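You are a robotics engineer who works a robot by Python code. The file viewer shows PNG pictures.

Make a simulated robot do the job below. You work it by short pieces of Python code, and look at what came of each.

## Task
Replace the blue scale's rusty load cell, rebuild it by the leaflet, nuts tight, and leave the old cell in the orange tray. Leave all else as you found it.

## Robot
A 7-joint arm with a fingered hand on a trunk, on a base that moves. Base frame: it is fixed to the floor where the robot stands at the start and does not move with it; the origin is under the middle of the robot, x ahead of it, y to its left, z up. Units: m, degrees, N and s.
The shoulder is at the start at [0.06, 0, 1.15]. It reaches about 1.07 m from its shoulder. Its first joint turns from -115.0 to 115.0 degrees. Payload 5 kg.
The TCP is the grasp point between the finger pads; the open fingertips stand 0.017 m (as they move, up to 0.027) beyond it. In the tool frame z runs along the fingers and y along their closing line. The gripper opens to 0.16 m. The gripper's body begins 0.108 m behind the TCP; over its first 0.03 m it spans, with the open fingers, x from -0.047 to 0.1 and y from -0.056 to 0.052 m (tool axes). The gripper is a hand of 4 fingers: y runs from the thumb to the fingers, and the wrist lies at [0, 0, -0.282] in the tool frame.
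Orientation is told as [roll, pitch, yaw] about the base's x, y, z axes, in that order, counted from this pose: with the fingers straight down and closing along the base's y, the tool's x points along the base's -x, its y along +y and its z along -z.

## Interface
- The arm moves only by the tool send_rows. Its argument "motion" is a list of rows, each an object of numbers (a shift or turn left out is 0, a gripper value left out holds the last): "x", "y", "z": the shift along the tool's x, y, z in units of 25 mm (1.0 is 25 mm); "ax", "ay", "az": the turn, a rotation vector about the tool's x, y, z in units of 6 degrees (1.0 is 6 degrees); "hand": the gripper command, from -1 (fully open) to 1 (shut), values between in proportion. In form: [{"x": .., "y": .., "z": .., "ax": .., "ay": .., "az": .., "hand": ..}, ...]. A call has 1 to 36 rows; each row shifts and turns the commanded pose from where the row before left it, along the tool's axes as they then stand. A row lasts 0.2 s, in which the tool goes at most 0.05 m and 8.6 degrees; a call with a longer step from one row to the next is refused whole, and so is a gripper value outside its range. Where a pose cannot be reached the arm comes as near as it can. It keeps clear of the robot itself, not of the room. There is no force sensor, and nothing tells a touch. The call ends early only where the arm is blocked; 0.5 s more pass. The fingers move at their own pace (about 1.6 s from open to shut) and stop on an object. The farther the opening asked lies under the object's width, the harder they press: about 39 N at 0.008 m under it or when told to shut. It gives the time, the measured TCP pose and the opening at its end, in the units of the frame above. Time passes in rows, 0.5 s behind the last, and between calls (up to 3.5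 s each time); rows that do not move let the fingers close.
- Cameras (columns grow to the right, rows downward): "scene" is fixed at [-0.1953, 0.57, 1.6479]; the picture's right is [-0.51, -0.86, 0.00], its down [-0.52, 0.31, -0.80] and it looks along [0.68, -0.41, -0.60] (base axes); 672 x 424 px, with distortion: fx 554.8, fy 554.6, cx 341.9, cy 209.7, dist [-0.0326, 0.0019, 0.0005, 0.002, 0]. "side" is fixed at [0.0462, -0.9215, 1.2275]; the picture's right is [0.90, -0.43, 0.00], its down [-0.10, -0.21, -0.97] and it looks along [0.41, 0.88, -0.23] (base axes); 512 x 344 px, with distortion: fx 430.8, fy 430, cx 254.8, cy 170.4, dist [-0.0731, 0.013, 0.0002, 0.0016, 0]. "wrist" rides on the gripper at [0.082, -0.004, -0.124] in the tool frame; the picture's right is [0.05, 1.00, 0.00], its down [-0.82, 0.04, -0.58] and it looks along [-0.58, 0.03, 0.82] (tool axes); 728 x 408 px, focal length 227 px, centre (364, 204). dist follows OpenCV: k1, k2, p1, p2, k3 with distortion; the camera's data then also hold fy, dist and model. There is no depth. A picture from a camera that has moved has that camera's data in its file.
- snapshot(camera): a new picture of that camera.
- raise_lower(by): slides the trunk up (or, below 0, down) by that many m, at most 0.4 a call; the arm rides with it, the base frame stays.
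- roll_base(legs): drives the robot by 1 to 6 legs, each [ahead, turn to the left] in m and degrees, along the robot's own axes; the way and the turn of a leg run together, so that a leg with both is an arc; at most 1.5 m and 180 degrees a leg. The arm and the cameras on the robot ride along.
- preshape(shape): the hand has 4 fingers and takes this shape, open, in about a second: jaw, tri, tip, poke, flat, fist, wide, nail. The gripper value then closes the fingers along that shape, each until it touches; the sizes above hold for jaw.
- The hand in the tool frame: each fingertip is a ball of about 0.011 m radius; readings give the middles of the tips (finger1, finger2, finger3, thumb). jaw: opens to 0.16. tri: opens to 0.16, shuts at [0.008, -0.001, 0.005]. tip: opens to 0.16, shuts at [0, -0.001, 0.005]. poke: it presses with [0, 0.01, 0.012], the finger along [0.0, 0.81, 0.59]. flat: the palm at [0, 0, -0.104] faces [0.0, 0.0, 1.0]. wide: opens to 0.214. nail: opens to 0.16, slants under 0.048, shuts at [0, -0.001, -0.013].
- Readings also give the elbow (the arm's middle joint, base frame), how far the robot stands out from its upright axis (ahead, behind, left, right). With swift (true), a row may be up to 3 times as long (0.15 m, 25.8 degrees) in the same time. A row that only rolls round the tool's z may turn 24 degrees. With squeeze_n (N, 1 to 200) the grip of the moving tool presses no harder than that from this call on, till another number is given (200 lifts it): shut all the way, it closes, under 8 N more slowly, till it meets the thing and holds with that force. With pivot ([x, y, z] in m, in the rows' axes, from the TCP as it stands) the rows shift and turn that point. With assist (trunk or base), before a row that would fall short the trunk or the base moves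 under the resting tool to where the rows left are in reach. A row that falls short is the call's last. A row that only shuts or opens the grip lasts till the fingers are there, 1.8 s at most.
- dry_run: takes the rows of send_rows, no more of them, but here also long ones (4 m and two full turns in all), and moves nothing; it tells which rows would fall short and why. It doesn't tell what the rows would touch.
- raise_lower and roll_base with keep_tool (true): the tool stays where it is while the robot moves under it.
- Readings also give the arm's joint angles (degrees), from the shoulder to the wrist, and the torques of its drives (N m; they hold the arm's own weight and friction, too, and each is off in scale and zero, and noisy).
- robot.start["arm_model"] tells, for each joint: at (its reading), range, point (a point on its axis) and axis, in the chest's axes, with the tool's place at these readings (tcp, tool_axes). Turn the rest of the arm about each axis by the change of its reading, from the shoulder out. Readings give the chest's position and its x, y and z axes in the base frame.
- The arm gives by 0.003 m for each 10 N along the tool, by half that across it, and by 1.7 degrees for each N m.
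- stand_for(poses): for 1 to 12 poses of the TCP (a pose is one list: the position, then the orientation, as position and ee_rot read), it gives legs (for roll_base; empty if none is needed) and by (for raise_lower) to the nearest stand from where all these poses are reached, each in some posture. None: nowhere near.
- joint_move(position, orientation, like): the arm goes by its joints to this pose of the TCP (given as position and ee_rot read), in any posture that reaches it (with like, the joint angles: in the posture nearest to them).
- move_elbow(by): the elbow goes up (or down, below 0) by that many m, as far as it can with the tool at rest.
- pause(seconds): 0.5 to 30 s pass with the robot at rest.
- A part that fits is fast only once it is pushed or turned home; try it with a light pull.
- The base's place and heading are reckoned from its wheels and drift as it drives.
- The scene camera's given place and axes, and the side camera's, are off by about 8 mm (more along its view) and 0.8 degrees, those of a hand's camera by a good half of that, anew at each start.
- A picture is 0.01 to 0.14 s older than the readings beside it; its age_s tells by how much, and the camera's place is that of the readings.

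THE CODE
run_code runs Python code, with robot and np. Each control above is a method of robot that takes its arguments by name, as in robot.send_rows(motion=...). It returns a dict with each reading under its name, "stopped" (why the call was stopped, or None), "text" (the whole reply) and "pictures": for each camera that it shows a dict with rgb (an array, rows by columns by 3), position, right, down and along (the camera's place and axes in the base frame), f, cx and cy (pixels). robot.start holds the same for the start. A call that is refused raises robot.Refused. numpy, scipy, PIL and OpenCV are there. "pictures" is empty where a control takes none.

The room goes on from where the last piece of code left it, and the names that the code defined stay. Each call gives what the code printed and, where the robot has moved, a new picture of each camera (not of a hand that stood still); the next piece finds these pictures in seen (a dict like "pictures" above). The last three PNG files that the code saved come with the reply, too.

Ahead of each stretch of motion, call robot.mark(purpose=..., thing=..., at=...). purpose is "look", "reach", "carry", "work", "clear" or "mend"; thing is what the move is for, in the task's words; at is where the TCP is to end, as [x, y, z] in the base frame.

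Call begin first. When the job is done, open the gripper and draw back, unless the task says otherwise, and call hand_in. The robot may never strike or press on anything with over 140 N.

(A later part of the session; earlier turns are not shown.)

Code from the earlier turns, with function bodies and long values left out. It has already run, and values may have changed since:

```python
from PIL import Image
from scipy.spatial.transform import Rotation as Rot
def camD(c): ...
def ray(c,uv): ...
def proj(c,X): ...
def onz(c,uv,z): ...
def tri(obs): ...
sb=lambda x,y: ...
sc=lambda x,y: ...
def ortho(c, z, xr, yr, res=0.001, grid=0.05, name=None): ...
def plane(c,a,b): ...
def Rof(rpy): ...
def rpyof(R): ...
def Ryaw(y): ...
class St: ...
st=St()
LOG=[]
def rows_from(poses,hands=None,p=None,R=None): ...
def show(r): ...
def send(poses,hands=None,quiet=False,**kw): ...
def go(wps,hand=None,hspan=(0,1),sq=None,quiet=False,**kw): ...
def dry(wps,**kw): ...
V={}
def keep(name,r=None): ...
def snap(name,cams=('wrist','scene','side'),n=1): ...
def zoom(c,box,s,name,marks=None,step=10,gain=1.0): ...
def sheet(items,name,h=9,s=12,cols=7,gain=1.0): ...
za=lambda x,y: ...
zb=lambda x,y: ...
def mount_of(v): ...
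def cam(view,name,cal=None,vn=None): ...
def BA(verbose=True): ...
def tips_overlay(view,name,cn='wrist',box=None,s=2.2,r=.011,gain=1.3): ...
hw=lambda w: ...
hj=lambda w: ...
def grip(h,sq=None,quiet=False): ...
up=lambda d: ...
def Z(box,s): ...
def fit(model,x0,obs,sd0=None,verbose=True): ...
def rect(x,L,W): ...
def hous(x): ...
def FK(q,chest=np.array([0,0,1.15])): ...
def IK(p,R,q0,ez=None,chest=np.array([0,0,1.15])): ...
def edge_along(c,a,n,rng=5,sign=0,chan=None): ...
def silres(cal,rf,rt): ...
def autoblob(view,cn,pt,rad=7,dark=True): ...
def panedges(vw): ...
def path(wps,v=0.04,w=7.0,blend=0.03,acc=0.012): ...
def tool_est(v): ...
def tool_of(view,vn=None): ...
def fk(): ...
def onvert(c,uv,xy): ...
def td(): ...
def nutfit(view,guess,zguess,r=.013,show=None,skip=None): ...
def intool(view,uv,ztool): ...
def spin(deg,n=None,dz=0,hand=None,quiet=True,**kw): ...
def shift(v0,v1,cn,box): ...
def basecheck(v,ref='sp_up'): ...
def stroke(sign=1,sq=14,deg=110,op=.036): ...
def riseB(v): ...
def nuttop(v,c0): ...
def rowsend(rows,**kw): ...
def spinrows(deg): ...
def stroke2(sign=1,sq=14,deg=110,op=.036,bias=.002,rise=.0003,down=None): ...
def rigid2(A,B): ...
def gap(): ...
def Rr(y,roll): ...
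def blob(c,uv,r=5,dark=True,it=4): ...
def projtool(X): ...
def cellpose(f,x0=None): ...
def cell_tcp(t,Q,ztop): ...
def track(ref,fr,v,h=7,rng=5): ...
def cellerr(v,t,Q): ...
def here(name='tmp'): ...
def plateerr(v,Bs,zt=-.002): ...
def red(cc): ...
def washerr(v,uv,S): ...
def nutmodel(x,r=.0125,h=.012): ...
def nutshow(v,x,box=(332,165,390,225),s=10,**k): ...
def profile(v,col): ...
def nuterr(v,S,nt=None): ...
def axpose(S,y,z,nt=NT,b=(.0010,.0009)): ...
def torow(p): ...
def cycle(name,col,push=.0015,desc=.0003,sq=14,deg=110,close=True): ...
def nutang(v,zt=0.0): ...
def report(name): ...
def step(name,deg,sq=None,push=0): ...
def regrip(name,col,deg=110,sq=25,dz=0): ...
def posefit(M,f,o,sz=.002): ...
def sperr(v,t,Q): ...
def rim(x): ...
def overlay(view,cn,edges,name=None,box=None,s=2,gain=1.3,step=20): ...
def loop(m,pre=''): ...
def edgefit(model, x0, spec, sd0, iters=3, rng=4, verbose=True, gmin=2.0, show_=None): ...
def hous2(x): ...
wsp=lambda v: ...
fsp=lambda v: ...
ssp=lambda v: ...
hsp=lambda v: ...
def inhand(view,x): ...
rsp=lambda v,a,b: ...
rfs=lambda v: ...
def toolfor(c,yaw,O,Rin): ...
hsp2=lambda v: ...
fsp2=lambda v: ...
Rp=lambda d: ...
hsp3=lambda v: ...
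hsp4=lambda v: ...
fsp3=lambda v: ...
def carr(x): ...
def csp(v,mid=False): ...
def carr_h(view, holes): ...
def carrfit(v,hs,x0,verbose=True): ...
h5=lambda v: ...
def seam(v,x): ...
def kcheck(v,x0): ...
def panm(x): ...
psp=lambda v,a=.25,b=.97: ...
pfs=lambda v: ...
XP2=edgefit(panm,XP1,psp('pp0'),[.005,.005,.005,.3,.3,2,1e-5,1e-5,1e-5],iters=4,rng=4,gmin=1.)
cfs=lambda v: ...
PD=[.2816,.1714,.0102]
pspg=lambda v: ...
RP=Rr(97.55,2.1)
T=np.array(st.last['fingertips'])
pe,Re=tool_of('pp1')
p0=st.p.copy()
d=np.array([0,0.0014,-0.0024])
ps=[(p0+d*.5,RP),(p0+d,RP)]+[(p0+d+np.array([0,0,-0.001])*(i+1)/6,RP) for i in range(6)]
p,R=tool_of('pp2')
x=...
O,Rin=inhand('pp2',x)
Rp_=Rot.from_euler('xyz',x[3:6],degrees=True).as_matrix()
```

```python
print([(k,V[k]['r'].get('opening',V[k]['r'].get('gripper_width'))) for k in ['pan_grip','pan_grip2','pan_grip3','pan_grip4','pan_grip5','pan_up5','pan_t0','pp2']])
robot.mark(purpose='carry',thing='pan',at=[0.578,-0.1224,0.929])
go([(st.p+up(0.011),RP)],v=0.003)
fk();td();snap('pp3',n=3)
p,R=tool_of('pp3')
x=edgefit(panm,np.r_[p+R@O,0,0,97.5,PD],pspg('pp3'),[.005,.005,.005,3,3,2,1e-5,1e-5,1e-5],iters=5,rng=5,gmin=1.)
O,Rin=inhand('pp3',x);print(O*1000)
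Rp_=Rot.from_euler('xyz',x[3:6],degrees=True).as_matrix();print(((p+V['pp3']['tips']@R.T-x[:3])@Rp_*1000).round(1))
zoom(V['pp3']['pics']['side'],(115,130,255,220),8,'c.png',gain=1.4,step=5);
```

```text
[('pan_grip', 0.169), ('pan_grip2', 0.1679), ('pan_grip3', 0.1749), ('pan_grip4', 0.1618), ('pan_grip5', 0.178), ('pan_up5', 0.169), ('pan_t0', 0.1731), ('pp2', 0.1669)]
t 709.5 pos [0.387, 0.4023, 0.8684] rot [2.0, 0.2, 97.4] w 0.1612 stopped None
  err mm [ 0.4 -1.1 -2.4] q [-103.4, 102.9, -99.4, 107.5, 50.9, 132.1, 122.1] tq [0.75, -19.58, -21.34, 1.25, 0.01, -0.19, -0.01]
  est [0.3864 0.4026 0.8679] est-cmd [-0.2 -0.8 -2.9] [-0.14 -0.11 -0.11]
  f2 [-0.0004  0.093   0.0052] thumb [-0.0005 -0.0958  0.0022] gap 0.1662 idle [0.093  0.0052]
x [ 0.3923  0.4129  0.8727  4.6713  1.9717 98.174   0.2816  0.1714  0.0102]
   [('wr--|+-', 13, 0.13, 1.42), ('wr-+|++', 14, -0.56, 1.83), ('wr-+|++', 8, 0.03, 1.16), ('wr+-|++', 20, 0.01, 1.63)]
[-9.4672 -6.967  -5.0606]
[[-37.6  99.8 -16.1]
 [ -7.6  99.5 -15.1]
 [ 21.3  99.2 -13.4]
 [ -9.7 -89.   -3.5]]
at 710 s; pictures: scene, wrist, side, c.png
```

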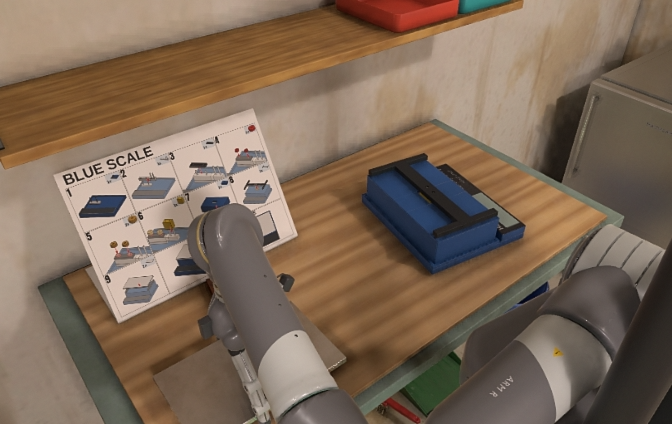

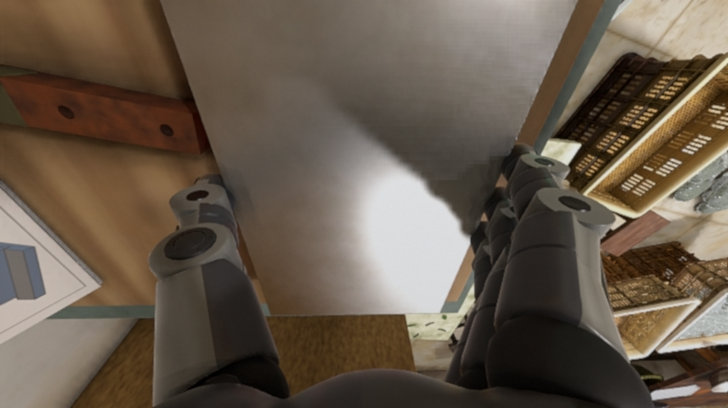

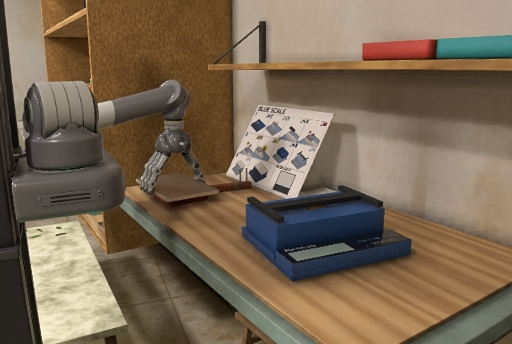

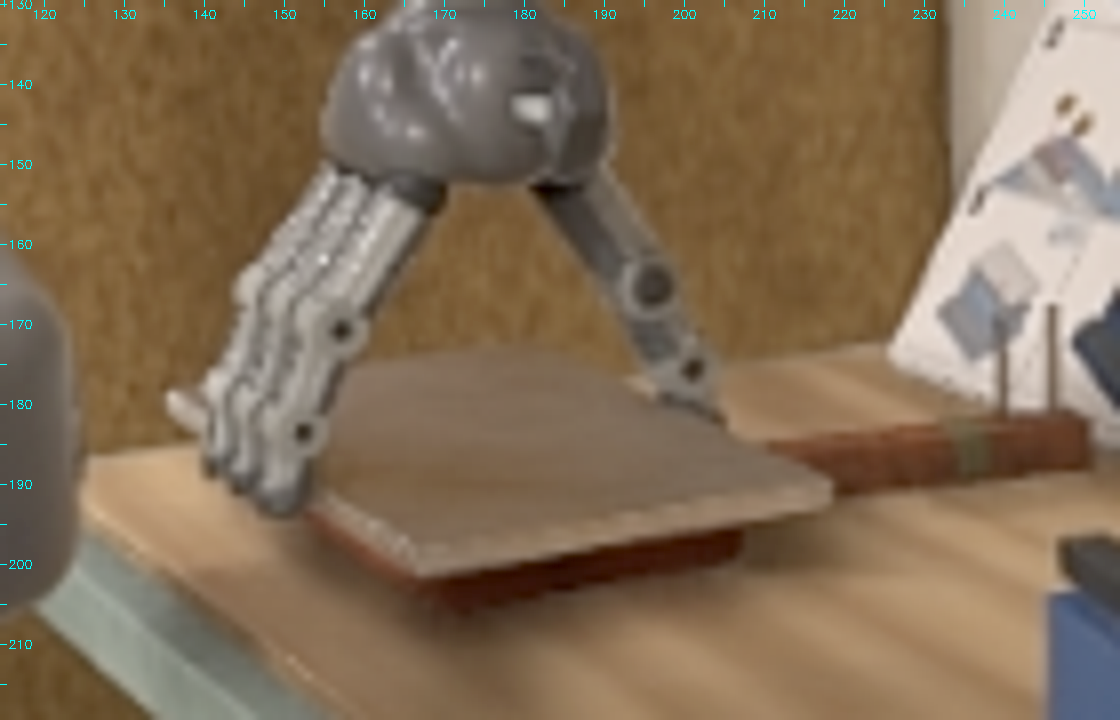

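```python
p,R=tool_of('pp3')
x=edgefit(panm,np.r_[.3868,.4005,.869,0,0,97.5,PD],pspg('pp3'),[.005,.005,.005,1,1,2,1e-5,1e-5,1e-5],iters=5,rng=4,gmin=1.)
Rp_=Rot.from_euler('xyz',x[3:6],degrees=True).as_matrix();print(((p+V['pp3']['tips']@R.T-x[:3])@Rp_*1000).round(1))
for k in ['pan_grip','pan_grip2','pan_grip3','pan_grip4','pan_grip5','pan_up5','pan_t0','h_grip','h_grip2','h_grip3','hs3','hs4','pp1','pp2','pp3']:
    v=V[k];p,R=tool_of(k);print(k,'est-cmd',((p-v['pc'])*1000).round(1),v['tips'][:,1:].ravel().round(4))
ims=[zoom(V[k]['pics']['wrist'],(130,130,270,300),4,None,gain=1.5) for k in ['pan_t0','pp2','pp3']]+[zoom(V[k]['pics']['wrist'],(460,120,600,290),4,None,gain=1.5) for k in ['pan_t0','pp2','pp3']]
Image.fromarray(np.vstack([np.hstack(ims[:3]),np.hstack(ims[3:])])).save('a.png')
ims=[zoom(V[k]['pics']['side'],(130,140,225,210),8,None,gain=1.4,step=5) for k in ['pan_t0','pp1','pp2','pp3']]
Image.fromarray(np.vstack([np.hstack(ims[:2]),np.hstack(ims[2:])])).save('b.png')
# the calls around the earlier grips
idx=[i for i,r in enumerate(LOG) if 'time' in r and r['time']<200]
print(list(LOG[-1].keys()))
```

```text
x [ 0.3867  0.401   0.869  -0.7389  0.075  97.6443  0.2816  0.1714  0.0102]
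   [('wr--|+-', 12, 0.01, 0.09), ('wr-+|++', 13, -0.01, 0.19), ('wr-+|++', 8, -0.05, 0.07), ('wr+-|++', 20, 0.02, 0.3)]
[[-27.8  93.4  -1.7]
 [  2.2  93.3  -1.8]
 [ 31.2  93.1  -1. ]
 [  1.7 -95.5  -7.8]]
pan_grip est-cmd [-1.5 -2.5  0.5] [ 0.0939  0.0041  0.094   0.004   0.0937  0.0045 -0.0954  0.0016]
pan_grip2 est-cmd [-1.  -1.3  0.7] [ 0.0928  0.0057  0.0926  0.0046  0.0925  0.004  -0.0992  0.0008]
pan_grip3 est-cmd [-1.2 -1.4 -0.4] [ 0.0956  0.0034  0.0962  0.0028  0.0966  0.0024 -0.0991  0.0004]
pan_grip4 est-cmd [-0.3 -1.   2.1] [ 0.0945  0.0036  0.094   0.004   0.0941  0.0052 -0.0949  0.0022]
pan_grip5 est-cmd [-0.9 -2.   3.4] [ 0.0968  0.002   0.0962  0.0021  0.097   0.0024 -0.0942  0.0018]
pan_up5 est-cmd [ 0.  -0.6 -1.9] [ 0.0955  0.0018  0.0958  0.0017  0.096   0.0026 -0.0945  0.0011]
pan_t0 est-cmd [ 0.1 -0.7 -1.3] [ 0.0954  0.0037  0.0951  0.0028  0.0947  0.0026 -0.096   0.0012]
h_grip est-cmd [-0.  -1.4  1.8] [ 0.0916  0.006   0.0916  0.0062  0.0907  0.0064 -0.0956  0.0026]
h_grip2 est-cmd [ 0.1 -0.2 -0.9] [ 0.095   0.0042  0.0952  0.0034  0.0943  0.0036 -0.1     0.0003]
h_grip3 est-cmd [-1.3 -0.2 -0.3] [ 0.0915  0.005   0.0911  0.0062  0.0909  0.0062 -0.0933  0.0032]
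hs3 est-cmd [-0.6 -0.7  0.6] [ 0.0924  0.006   0.0922  0.0068  0.0921  0.0054 -0.0924  0.005 ]
hs4 est-cmd [-0.9 -1.8 -1. ] [ 0.0909  0.0061  0.0922  0.0068  0.0921  0.0054 -0.0924  0.005 ]
pp1 est-cmd [-0.1 -2.4 -0.6] [ 0.1058 -0.004   0.1054 -0.0039  0.1063 -0.0041 -0.1082 -0.0049]
pp2 est-cmd [-0.6 -1.9  1.5] [ 0.095   0.0039  0.0956  0.0042  0.0951  0.0039 -0.0969  0.0009]
pp3 est-cmd [-0.2 -0.9 -2.9] [ 0.093   0.0052  0.093   0.0052  0.093   0.0044 -0.0958  0.0022]
['stopped', 'text', 'clock', 'position', 'ee_rot', 'gripper_width', 'shape', 'fingertips', 'joint angles', 'joint torques', 'elbow', "joints allow a turn about the tool's z of", 'trunk travel left (down, up)', 'robot x, y, heading', 'stands out', 'chest position', 'chest axes', 'pictures']
at 710 s; pictures: a.png, b.png
```

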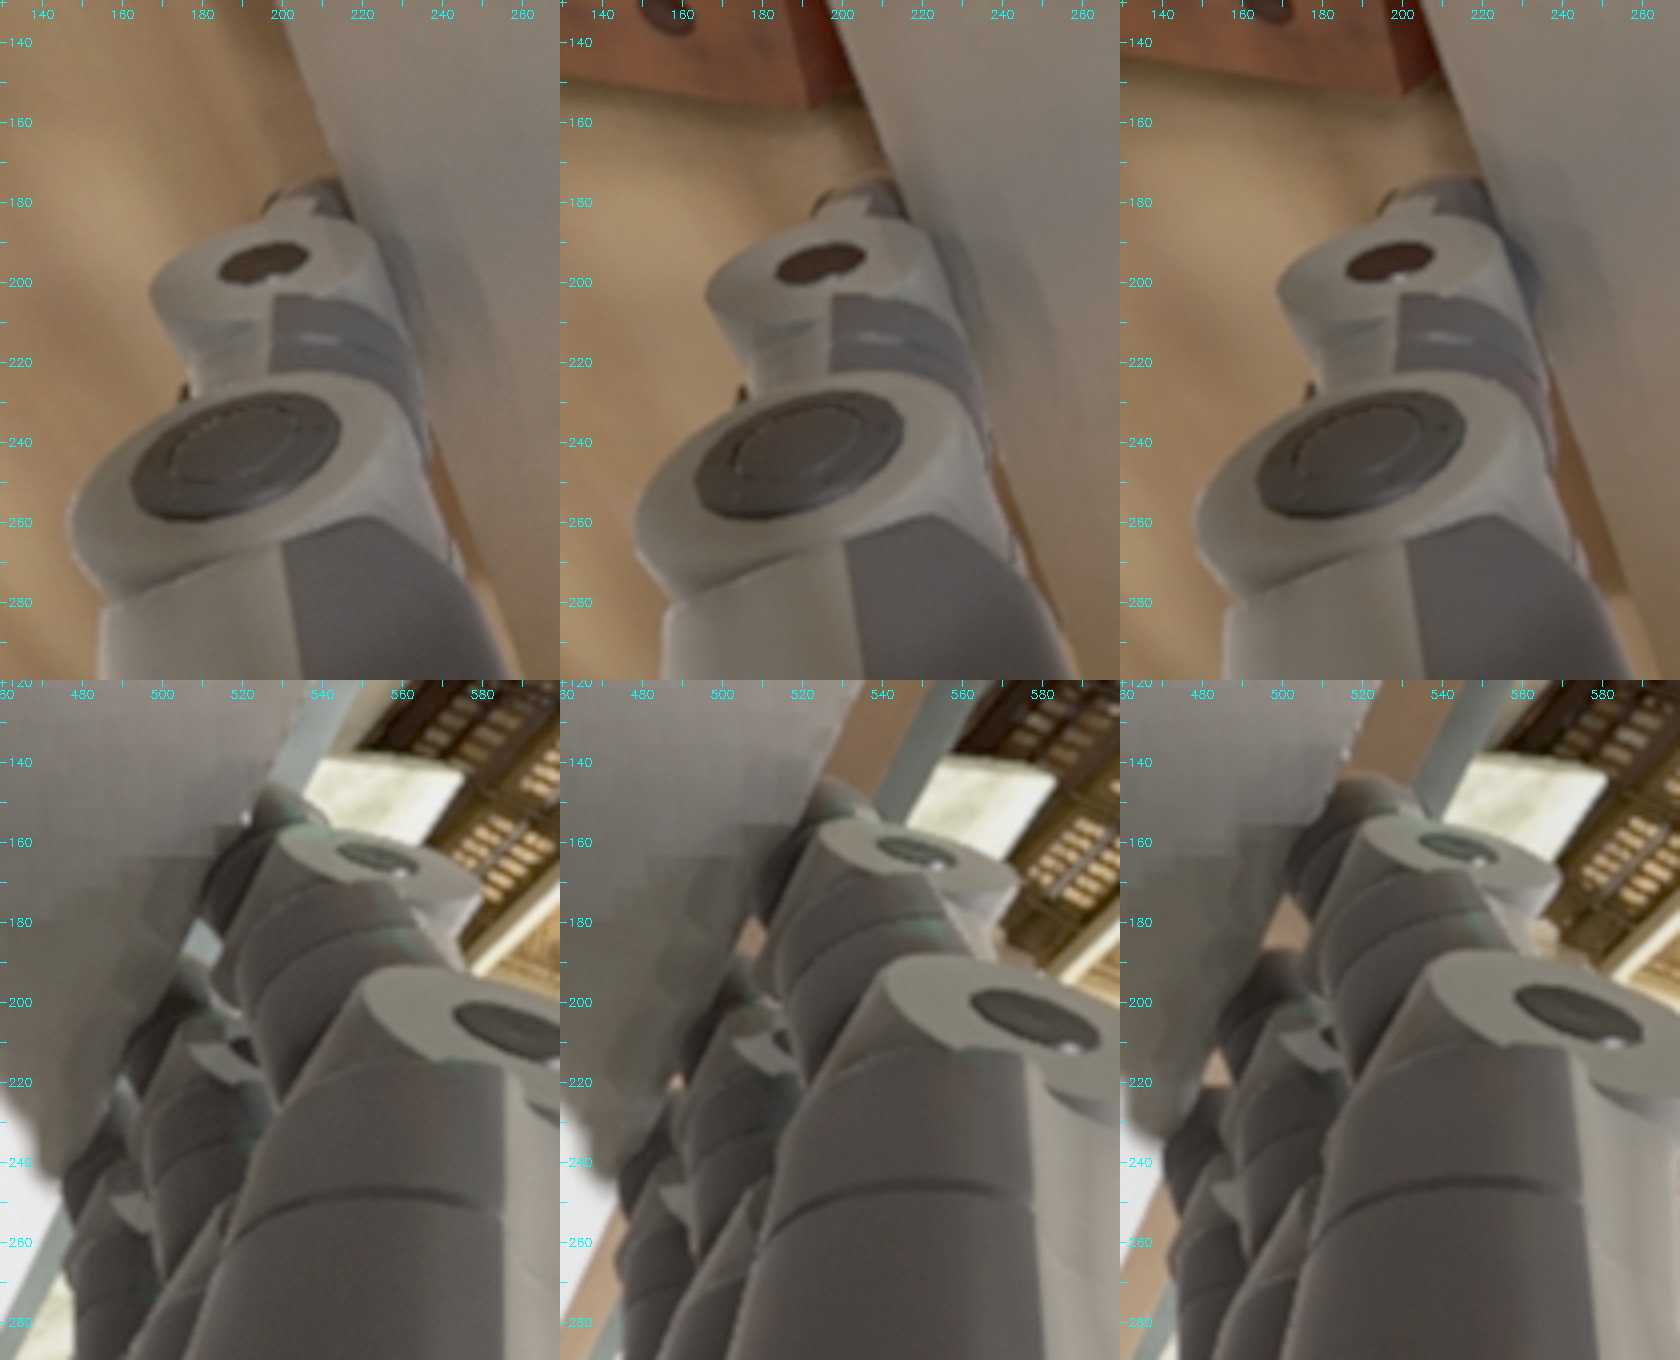

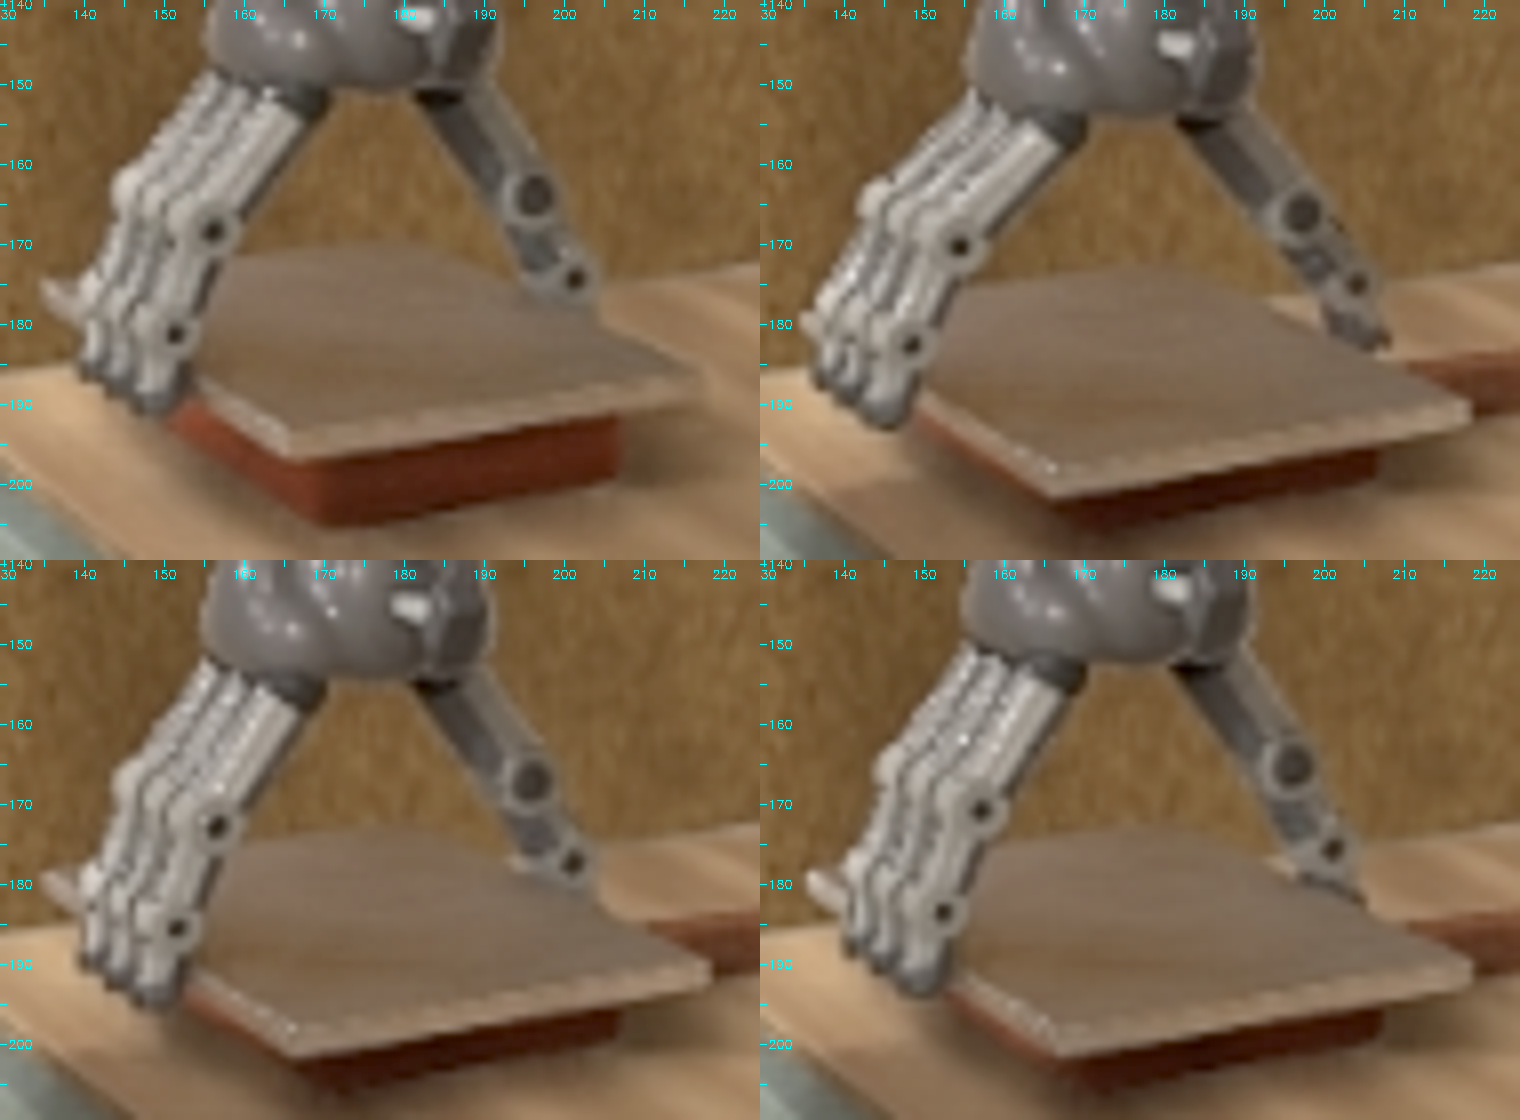

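```python
inv={round(V[k]['r']['clock'],1):k for k in V if 'clock' in V[k]['r']}
for i,r in enumerate(LOG[:52]):
    T=np.array(r['fingertips']);print(i,r['clock'],r['position'],r['ee_rot'],r['gripper_width'],T[1,1:],T[3,1:],r['joint torques'][1:3],inv.get(round(r['clock'],1),''))
print({k:(V[k]['r']['clock'],V[k]['pc'].round(4).tolist()) for k in list(V)[:26] if 'pc' in V[k]})
print(LOG[-2]['text'][:600])
```

```text
0 4.8 [0.4608, -0.2072, 1.0614] [-0.4, 0.1, -3.5] 0.2141 [ 0.1184 -0.0121] [-0.1191 -0.0164] [-16.11, -18.0] a1
1 6.9 [0.5784, -0.126, 0.9757] [-0.3, 0.1, -3.5] 0.2141 [ 0.1184 -0.0121] [-0.1191 -0.0164] [-20.07, -20.18] a2
2 8.1 [0.5809, -0.1263, 0.9339] [-0.1, 0.1, -3.9] 0.1938 [ 0.1039 -0.0034] [-0.1031 -0.0028] [-19.59, -20.03] a3
3 9.4 [0.5804, -0.1266, 0.9352] [-0.3, 0.1, -3.9] 0.169 [0.094 0.004] [-0.0954  0.0016] [-18.4, -18.87] pan_grip
4 11.4 [0.5808, -0.1249, 1.0039] [-0.2, 0.1, -4.0] 0.1483 [0.0851 0.0073] [-0.0872  0.0044] [-20.3, -20.65] pan_up
5 13.3 [0.5777, -0.1582, 0.9302] [3.1, -0.1, -3.0] 0.1928 [ 0.1048 -0.0029] [-0.1079 -0.0058] [-19.72, -20.86] 
6 14.5 [0.5786, -0.1567, 0.9312] [3.0, -0.1, -3.0] 0.1679 [0.0926 0.0046] [-0.0992  0.0008] [-19.93, -18.6] pan_grip2
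7 15.6 [0.5782, -0.1556, 0.948] [2.3, -0.2, -2.8] 0.1601 [0.0871 0.0071] [-0.0912  0.0054] [-17.56, -15.12] pan_up2
8 19.0 [0.5782, -0.1574, 0.9438] [3.2, -0.1, -3.0] 0.1981 [ 0.1081 -0.0057] [-0.1111 -0.009 ] [-19.74, -20.26] pan_rel
9 20.2 [0.5754, -0.1633, 0.9252] [5.3, -0.1, -3.0] 0.1983 [ 0.1081 -0.0057] [-0.1118 -0.0097] [-19.8, -20.51] 
10 21.3 [0.5747, -0.1636, 0.9257] [5.1, -0.2, -3.0] 0.1749 [0.0962 0.0028] [-0.0991  0.0004] [-19.97, -18.77] pan_grip3
11 22.2 [0.5746, -0.165, 0.9323] [5.3, -0.2, -3.1] 0.1731 [0.0938 0.0044] [-0.098  0.001] [-21.09, -20.84] pan_up3
12 24.1 [0.5757, -0.1635, 0.9291] [4.3, -0.2, -3.0] 0.1868 [ 0.1009 -0.0014] [-0.1039 -0.0038] [-20.25, -20.46] 
13 26.3 [0.576, -0.1647, 0.9306] [4.4, -0.4, -2.9] 0.1618 [0.094 0.004] [-0.0949  0.0022] [-19.1, -17.26] pan_grip4
14 27.4 [0.5756, -0.1666, 0.9455] [5.9, -0.5, -3.1] 0.1529 [0.0773 0.0096] [-0.0711  0.0107] [-15.09, -10.19] pan_up4
15 28.5 [0.5753, -0.1634, 0.9536] [4.4, -0.1, -3.1] 0.1595 [0.0891 0.008 ] [-0.0871  0.0073] [-20.22, -20.96] 
16 30.0 [0.5606, -0.1425, 0.9987] [-0.1, 0.1, -3.5] 0.2119 [ 0.1173 -0.0109] [-0.1194 -0.0151] [-19.61, -20.22] pan_l
17 31.7 [0.5786, -0.1232, 0.9217] [-0.8, 0.0, -3.0] 0.1889 [ 0.1058 -0.0025] [-0.108  -0.0061] [-20.06, -20.46] 
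18 33.8 [0.5776, -0.1249, 0.9267] [-1.6, -0.1, -3.0] 0.178 [0.0962 0.0021] [-0.0942  0.0018] [-18.04, -13.91] pan_grip5
19 34.7 [0.5789, -0.1229, 0.9299] [-0.9, -0.1, -2.8] 0.169 [0.0958 0.0017] [-0.0945  0.0011] [-21.22, -22.18] pan_up5
20 35.8 [0.58, -0.123, 0.9517] [-0.8, -0.1, -2.8] 0.1743 [0.0967 0.0026] [-0.0945  0.0011] [-21.06, -23.13] pan_up7
21 40.2 [0.3864, 0.4007, 0.8724] [2.4, 0.0, 97.7] 0.1731 [0.0951 0.0028] [-0.096   0.0012] [-20.65, -23.33] pan_t0
22 40.8 [0.3869, 0.3998, 0.8651] [2.6, 0.0, 97.7] 0.1731 [0.0951 0.0028] [-0.096   0.0012] [-20.36, -23.39] pan_t1
23 42.0 [0.3855, 0.3992, 0.867] [2.5, 0.0, 97.6] 0.1985 [ 0.1074 -0.0049] [-0.1102 -0.0084] [-19.16, -20.54] pan_t2
24 46.3 [0.5776, -0.1305, 0.9832] [-0.1, 0.0, 175.7] 0.1964 [ 0.1081 -0.0061] [-0.1105 -0.0078] [-18.07, -15.88] h0
25 48.0 [0.5759, -0.1283, 0.9061] [0.0, 0.0, 175.6] 0.1828 [ 0.1021 -0.0003] [-0.1046 -0.0035] [-19.35, -16.71] h1
26 50.3 [0.579, -0.1283, 0.9098] [-0.1, 0.1, 175.6] 0.1623 [0.0916 0.0062] [-0.0956  0.0026] [-17.07, -14.24] h_grip
27 51.5 [0.5781, -0.1276, 0.9218] [-0.8, 0.0, 175.6] 0.1587 [0.0896 0.0066] [-0.0925  0.0041] [-18.39, -17.89] h_up
28 52.4 [0.5783, -0.1294, 0.9196] [-1.5, 0.2, 175.7] 0.1585 [0.0886 0.0056] [-0.093   0.0032] [-14.5, -9.31] 
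29 60.6 [0.5791, -0.1267, 0.9052] [3.4, 0.0, 175.7] 0.1829 [ 0.1035 -0.0007] [-0.1048 -0.0029] [-18.95, -16.97] 
30 61.5 [0.5793, -0.1266, 0.905] [3.8, -0.4, 175.7] 0.1829 [ 0.1035 -0.0007] [-0.1048 -0.0029] [-19.07, -16.61] h2
31 63.0 [0.5786, -0.129, 0.9064] [3.8, -0.3, 175.7] 0.1694 [0.0952 0.0034] [-0.1     0.0003] [-17.97, -15.25] h_grip2
32 64.1 [0.5786, -0.1297, 0.9184] [3.8, 0.2, 175.7] 0.1657 [0.0925 0.0045] [-0.0945  0.0032] [-18.52, -18.18] h_up2
33 66.4 [0.5785, -0.1293, 0.9134] [5.3, 0.1, 175.7] 0.1767 [0.1004 0.0014] [-0.1019 -0.0013] [-18.97, -16.92] 
34 68.1 [0.5774, -0.1288, 0.914] [5.2, 0.1, 175.7] 0.1581 [0.0911 0.0062] [-0.0933  0.0032] [-16.37, -14.14] h_grip3
35 69.3 [0.5793, -0.1297, 0.9222] [5.5, 0.0, 175.7] 0.1575 [0.0911 0.0062] [-0.0933  0.0032] [-19.6, -20.18] h_up3
36 73.6 [0.5046, 0.1289, 0.903] [8.1, -0.1, 175.7] 0.1577 [0.0904 0.006 ] [-0.0944  0.0025] [-18.29, -21.23] h_p0
37 74.5 [0.5053, 0.1299, 0.8971] [6.7, 0.0, 175.7] 0.1576 [0.0904 0.006 ] [-0.0944  0.0025] [-15.44, -12.3] h_p1
38 75.9 [0.5057, 0.1295, 0.891] [8.3, 0.0, 175.7] 0.1912 [ 0.1061 -0.0026] [-0.1076 -0.005 ] [-16.67, -18.2] h_p2
39 78.3 [0.5342, -0.0199, 1.0176] [-0.1, 0.1, 176.1] 0.1914 [ 0.1061 -0.0026] [-0.1076 -0.005 ] [-14.11, -15.65] i0
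40 81.7 [0.5768, -0.1282, 0.9198] [0.0, 0.0, 176.0] 0.0436 [0.0254 0.0053] [-0.0372  0.004 ] [-19.09, -16.94] sp0
41 83.4 [0.577, -0.1279, 0.9199] [0.0, 0.1, 176.0] 0.0217 [0.0182 0.0066] [-0.025   0.0035] [-18.05, -16.74] sp_grip
42 85.2 [0.5785, -0.1286, 0.9826] [0.1, 0.1, 176.0] 0.0217 [0.0182 0.0066] [-0.025   0.0035] [-17.92, -15.99] sp_up
43 88.4 [0.5742, 0.1652, 0.9343] [0.1, 0.0, 176.0] 0.0217 [0.0182 0.0066] [-0.025   0.0035] [-18.68, -18.28] sp_p
44 89.9 [0.5741, 0.1655, 0.9364] [0.0, 0.1, 176.0] 0.0425 [0.0307 0.0073] [-0.0345  0.0042] [-18.93, -18.15] sp_p2
45 93.2 [0.5153, -0.1214, 0.9348] [-0.2, 0.0, 120.7] 0.0395 [0.0296 0.0063] [-0.0321  0.0034] [-16.55, -17.76] nB0
46 94.3 [0.5151, -0.122, 0.9099] [0.0, -0.1, 120.9] 0.0395 [0.0296 0.0063] [-0.0321  0.0034] [-16.26, -18.4] 
47 96.6 [0.5149, -0.121, 0.9104] [0.0, -0.1, 120.8] 0.0222 [0.0178 0.0051] [-0.023   0.0029] [-17.84, -20.95] nB1
48 98.3 [0.517, -0.1231, 0.9106] [0.2, -0.1, -128.7] 0.0212 [0.0197 0.0058] [-0.0214  0.0029] [-17.41, -10.84] nB2
49 101.0 [0.5165, -0.1205, 0.9119] [-0.1, -0.2, 120.6] 0.0349 [0.0283 0.0073] [-0.0315  0.004 ] [-16.69, -18.29] 
50 103.7 [0.5162, -0.1219, 0.9111] [0.2, -0.1, -128.4] 0.0215 [0.02   0.0062] [-0.022   0.0032] [-16.41, -9.58] nB3
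51 106.4 [0.516, -0.1214, 0.9108] [0.0, -0.1, 120.7] 0.0366 [0.0285 0.0063] [-0.0313  0.0039] [-16.34, -18.5] 
{'a1': (4.8, [0.46, -0.21, 1.06]), 'a2': (6.9, [0.577, -0.128, 0.975]), 's0': (0.0, [0.0787, -0.4719, 1.1013]), 'a3': (8.1, [0.5815, -0.1247, 0.9345]), 'pan_grip': (9.4, [0.5815, -0.1247, 0.9345]), 'pan_up': (11.4, [0.5815, -0.1247, 1.0045]), 'pan_grip2': (14.5, [0.579, -0.156, 0.9305]), 'pan_up2': (15.6, [0.579, -0.156, 0.9445]), 'pan_rel': (19.0, [0.579, -0.156, 0.9445]), 'pan_grip3': (21.3, [0.5758, -0.1627, 0.9265]), 'pan_up3': (22.2, [0.5758, -0.1627, 0.9335]), 'pan_grip4': (26.3, [0.5758, -0.1632, 0.9292]), 'pan_up4': (27.4, [0.5758, -0.1632, 0.9382]), 'pan_l': (30.0, [0.56, -0.14, 1.0]), 'pan_grip5': (33.8, [0.579, -0.1222, 0.9222]), 'pan_up5': (34.7, [0.579, -0.1222, 0.9312]), 'pan_up6': (35.8, [0.579, -0.1222, 0.9522]), 'pan_up7': (35.8, [0.579, -0.1222, 0.9522]), 'pan_t0': (40.2, [0.386, 0.401, 0.874]), 'pan_t1': (40.8, [0.386, 0.401, 0.8665]), 'pan_t2': (42.0, [0.386, 0.401, 0.8665]), 'h0': (46.3, [0.579, -0.1277, 0.985]), 'h1': (48.0, [0.579, -0.127, 0.9085]), 'h_grip': (50.3, [0.579, -0.127, 0.9075]), 'h_up': (51.5, [0.579, -0.127, 0.9235]), 'h2': (61.5, [0.579, -0.1278, 0.908])}
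clock: 708.4
position: [0.3857, 0.4008, 0.8611]
ee_rot: [1.8, 0.2, 97.5]
gripper_width: 0.1669
shape: wide
fingertips: [[0.0294, 0.095, 0.0039], [-0.0003, 0.0956, 0.0042], [-0.0297, 0.0951, 0.0039], [0.0001, -0.0969, 0.0009]]
joint angles: [-103.5, 104.0, -99.2, 107.5, 52.0, 132.2, 122.4]
joint torques: [1.57, -17.92, -15.98, 1.17, -0.05, -0.56, -0.05]
elbow: [0.0108, 0.3741, 1.0622]
joints allow a turn about the tool's z of: [0.0, -360.0]
trunk travel left (down, up): [-0.759, 0.231]
robot x, y, heading: [0.0043, -0.0, -0.1]
stands out: [0.499, 0.302, 0.473, 0.345]
chest position: [-0.0002, -
at 710 s; pictures: none, as the robot has not moved
```

```python
robot.mark(purpose='mend',thing='pan',at=[0.3866,0.403,0.860])
p0=st.p.copy();pa=np.array([0.3866,0.4032,0.8610])
ps=[(p0,RP),(p0,RP),(p0+(pa-p0)*.4,RP),(p0+(pa-p0)*.85,RP),(pa,RP),(pa,RP)]
hs=[hw(.186)]*6
for d in [.001,.002,.003,.004,.0047,.0051,.0053]: ps.append((pa-up(d),RP));hs.append(1.0)
send(ps,hs,squeeze_n=35)
fk();td();snap('pp4',n=2)
def pancheck(v,x0):
    p,R=tool_of(v)
    x=edgefit(panm,x0,pspg(v),[.005,.005,.005,2,2,2,1e-5,1e-5,1e-5],iters=5,rng=4,gmin=1.)
    O,Rin=inhand(v,x);print(O*1000)
    Rp_=Rot.from_euler('xyz',x[3:6],degrees=True).as_matrix();print(((p+V[v]['tips']@R.T-x[:3])@Rp_*1000).round(1));return x
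x=pancheck('pp4',np.r_[.3868,.4005,.869,0,0,97.5,PD])
ims=[zoom(V[k]['pics']['wrist'],(130,130,270,300),4,None,gain=1.5) for k in ['pan_t0','pp2','pp4']]+[zoom(V[k]['pics']['wrist'],(480,120,620,290),4,None,gain=1.5) for k in ['pan_t0','pp2','pp4']]
Image.fromarray(np.vstack([np.hstack(ims[:3]),np.hstack(ims[3:])])).save('a.png')
```

```text
t 713.3 pos [0.3858, 0.4015, 0.8578] rot [1.5, 0.0, 97.5] w 0.1759 stopped None
  err mm [-0.8 -1.7  2.1] q [-103.8, 104.7, -99.2, 107.8, 53.1, 131.7, 122.8] tq [0.34, -16.04, -13.68, 1.79, -0.2, -0.08, 0.02]
  est [0.3858 0.4022 0.8572] est-cmd [-0.8 -1.   1.5] [ 0.06 -0.63 -0.03]
  f2 [-0.0003  0.0947  0.0029] thumb [ 0.0001 -0.0976  0.0007] gap 0.1697 idle [0.0943 0.0032]
x [ 0.3871  0.3997  0.8689  0.0221  0.011  97.5675  0.2816  0.1714  0.0102]
   [('wr--|+-', 11, -0.03, 0.06), ('wr-+|++', 13, 0.01, 0.15), ('wr-+|++', 8, -0.08, 0.1), ('wr+-|++', 20, 0.06, 0.55)]
[  2.315   -0.7171 -11.6607]
[[-27.1  95.4 -12.5]
 [  2.7  95.8 -12.1]
 [ 32.8  96.2 -12.3]
 [  2.1 -96.5 -14.8]]
at 713 s; pictures: scene, wrist, side, a.png
```

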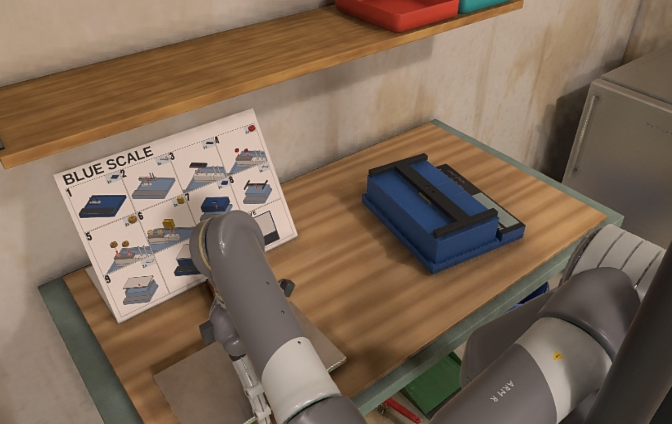

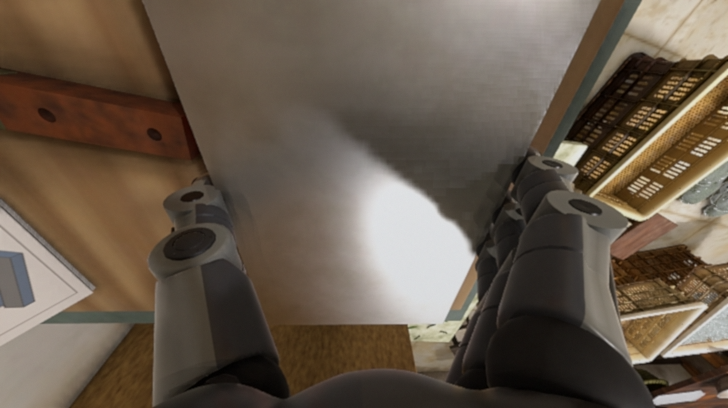

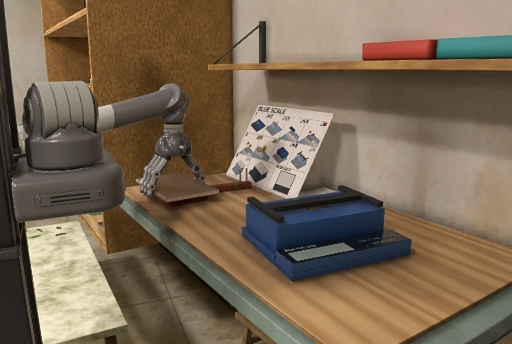

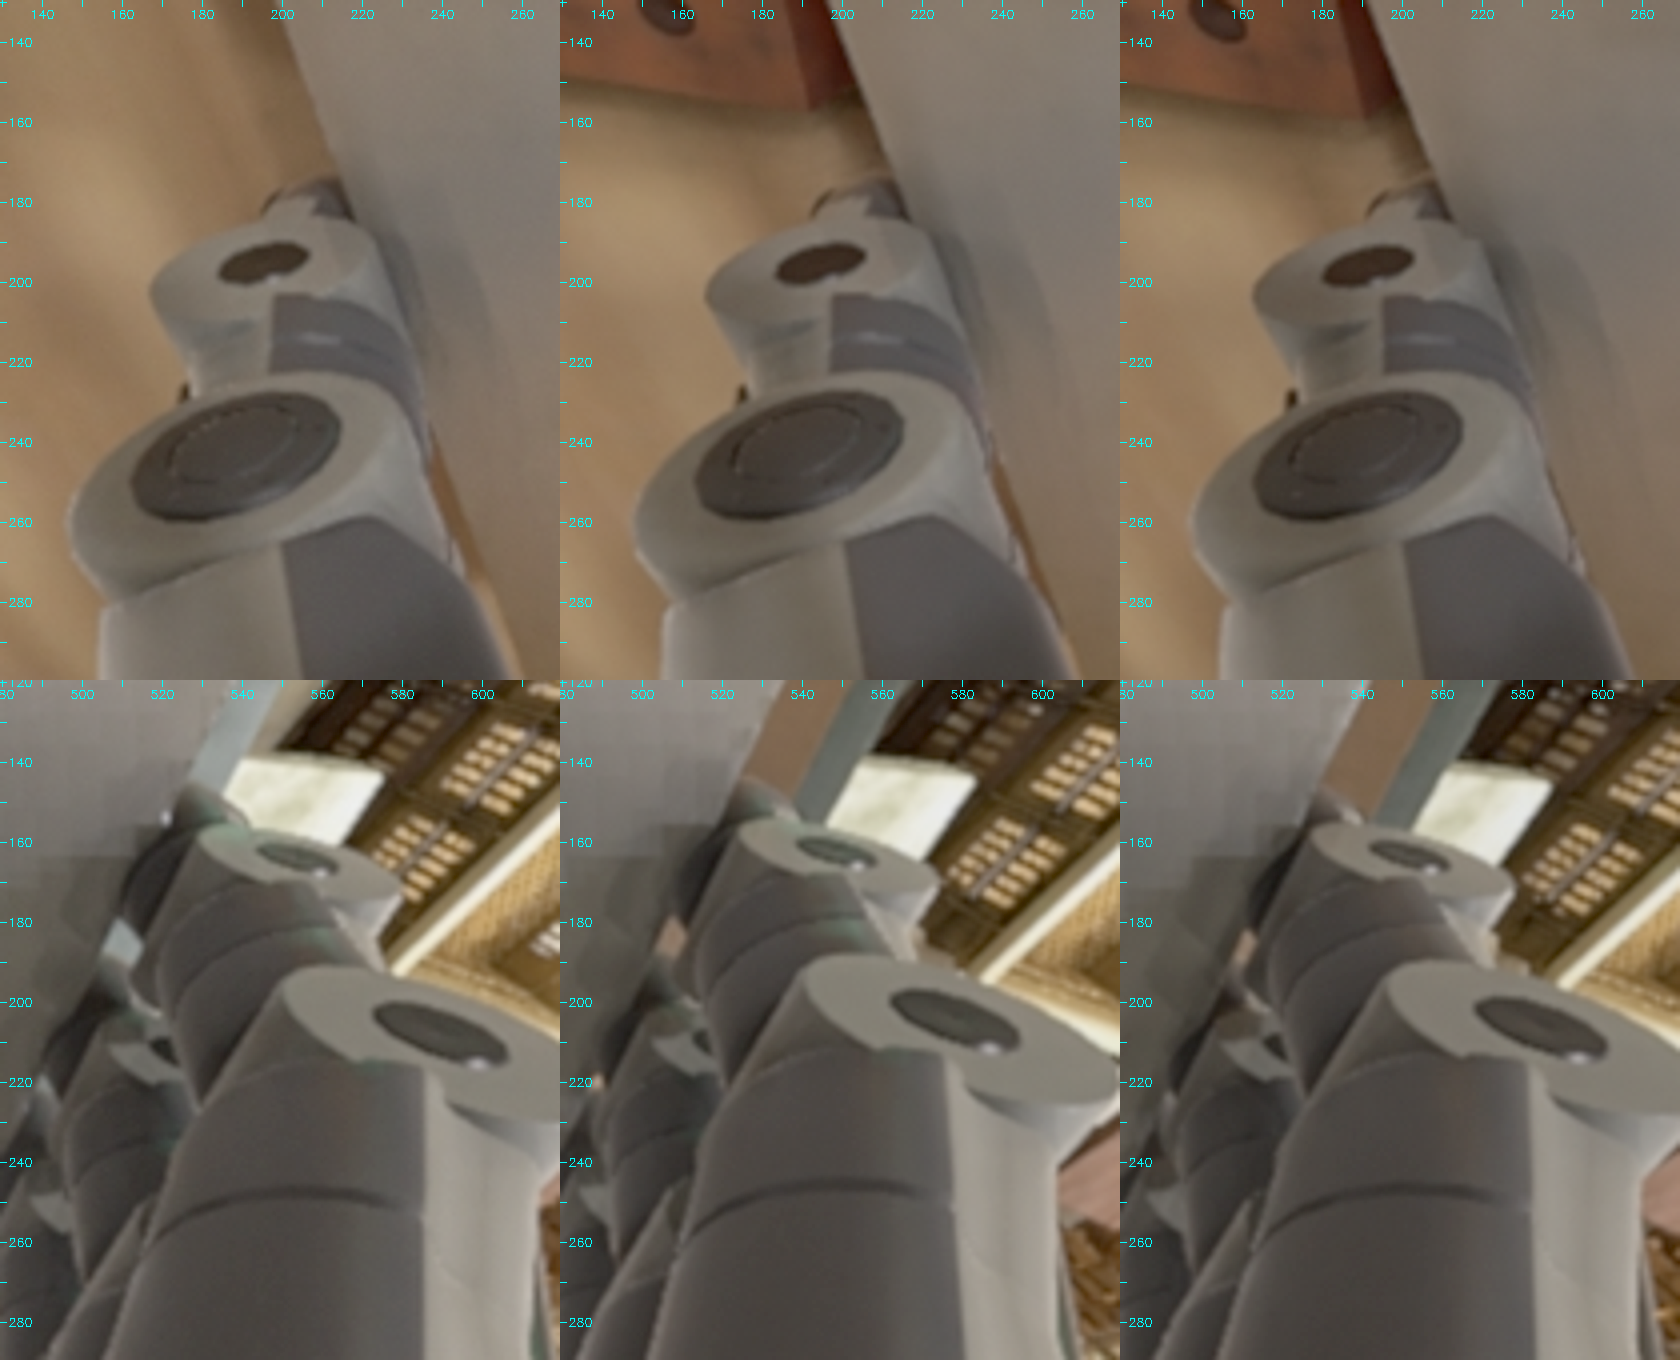

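```python
robot.mark(purpose='carry',thing='pan',at=[0.578,-0.1224,0.927])
go([(st.p+up(0.015),RP)],v=0.004)
fk();td();snap('pp5',n=3);print(st.last['gripper_width'])
p,R=tool_of('pp5');O4,R4=inhand('pp4',x)
xa=pancheck('pp5',np.r_[p+R@O4,0,0,97.5,PD])
overlay('pp5','wrist',loop(panm(xa)),'a.png')
zoom(V['pp5']['pics']['side'],(115,130,255,220),8,'c.png',gain=1.4,step=5);
```

```text
t 714.3 pos [0.385, 0.4017, 0.8679] rot [1.7, 0.2, 97.4] w 0.1602 stopped None
  err mm [-1.6 -1.5 -2.8] q [-103.8, 103.1, -99.5, 107.8, 51.3, 131.8, 122.4] tq [0.58, -19.49, -19.9, 1.71, 0.17, -0.15, -0.04]
  est [0.3848 0.4026 0.8676] est-cmd [-1.8 -0.6 -3.1] [-0.08 -0.45 -0.07]
  f2 [-0.0003  0.0938  0.0045] thumb [-0.0004 -0.0969  0.0011] gap 0.1681 idle [0.0931 0.0041]
0.1602
x [ 0.3834  0.4086  0.8768 -1.7497  0.6237 97.752   0.2816  0.1714  0.0102]
   [('wr--|+-', 13, -0.08, 0.99), ('wr-+|++', 15, 0.04, 0.15), ('wr-+|++', 8, -0.03, 0.05), ('wr+-|++', 20, -0.1, 1.1)]
[-6.2924  1.2448 -8.8784]
[[-35.2  92.7  -7.9]
 [ -5.4  93.2  -8. ]
 [ 24.9  91.8  -7.1]
 [ -6.3 -97.4 -15.8]]
at 714 s; pictures: scene, wrist, side, a.png, c.png
```

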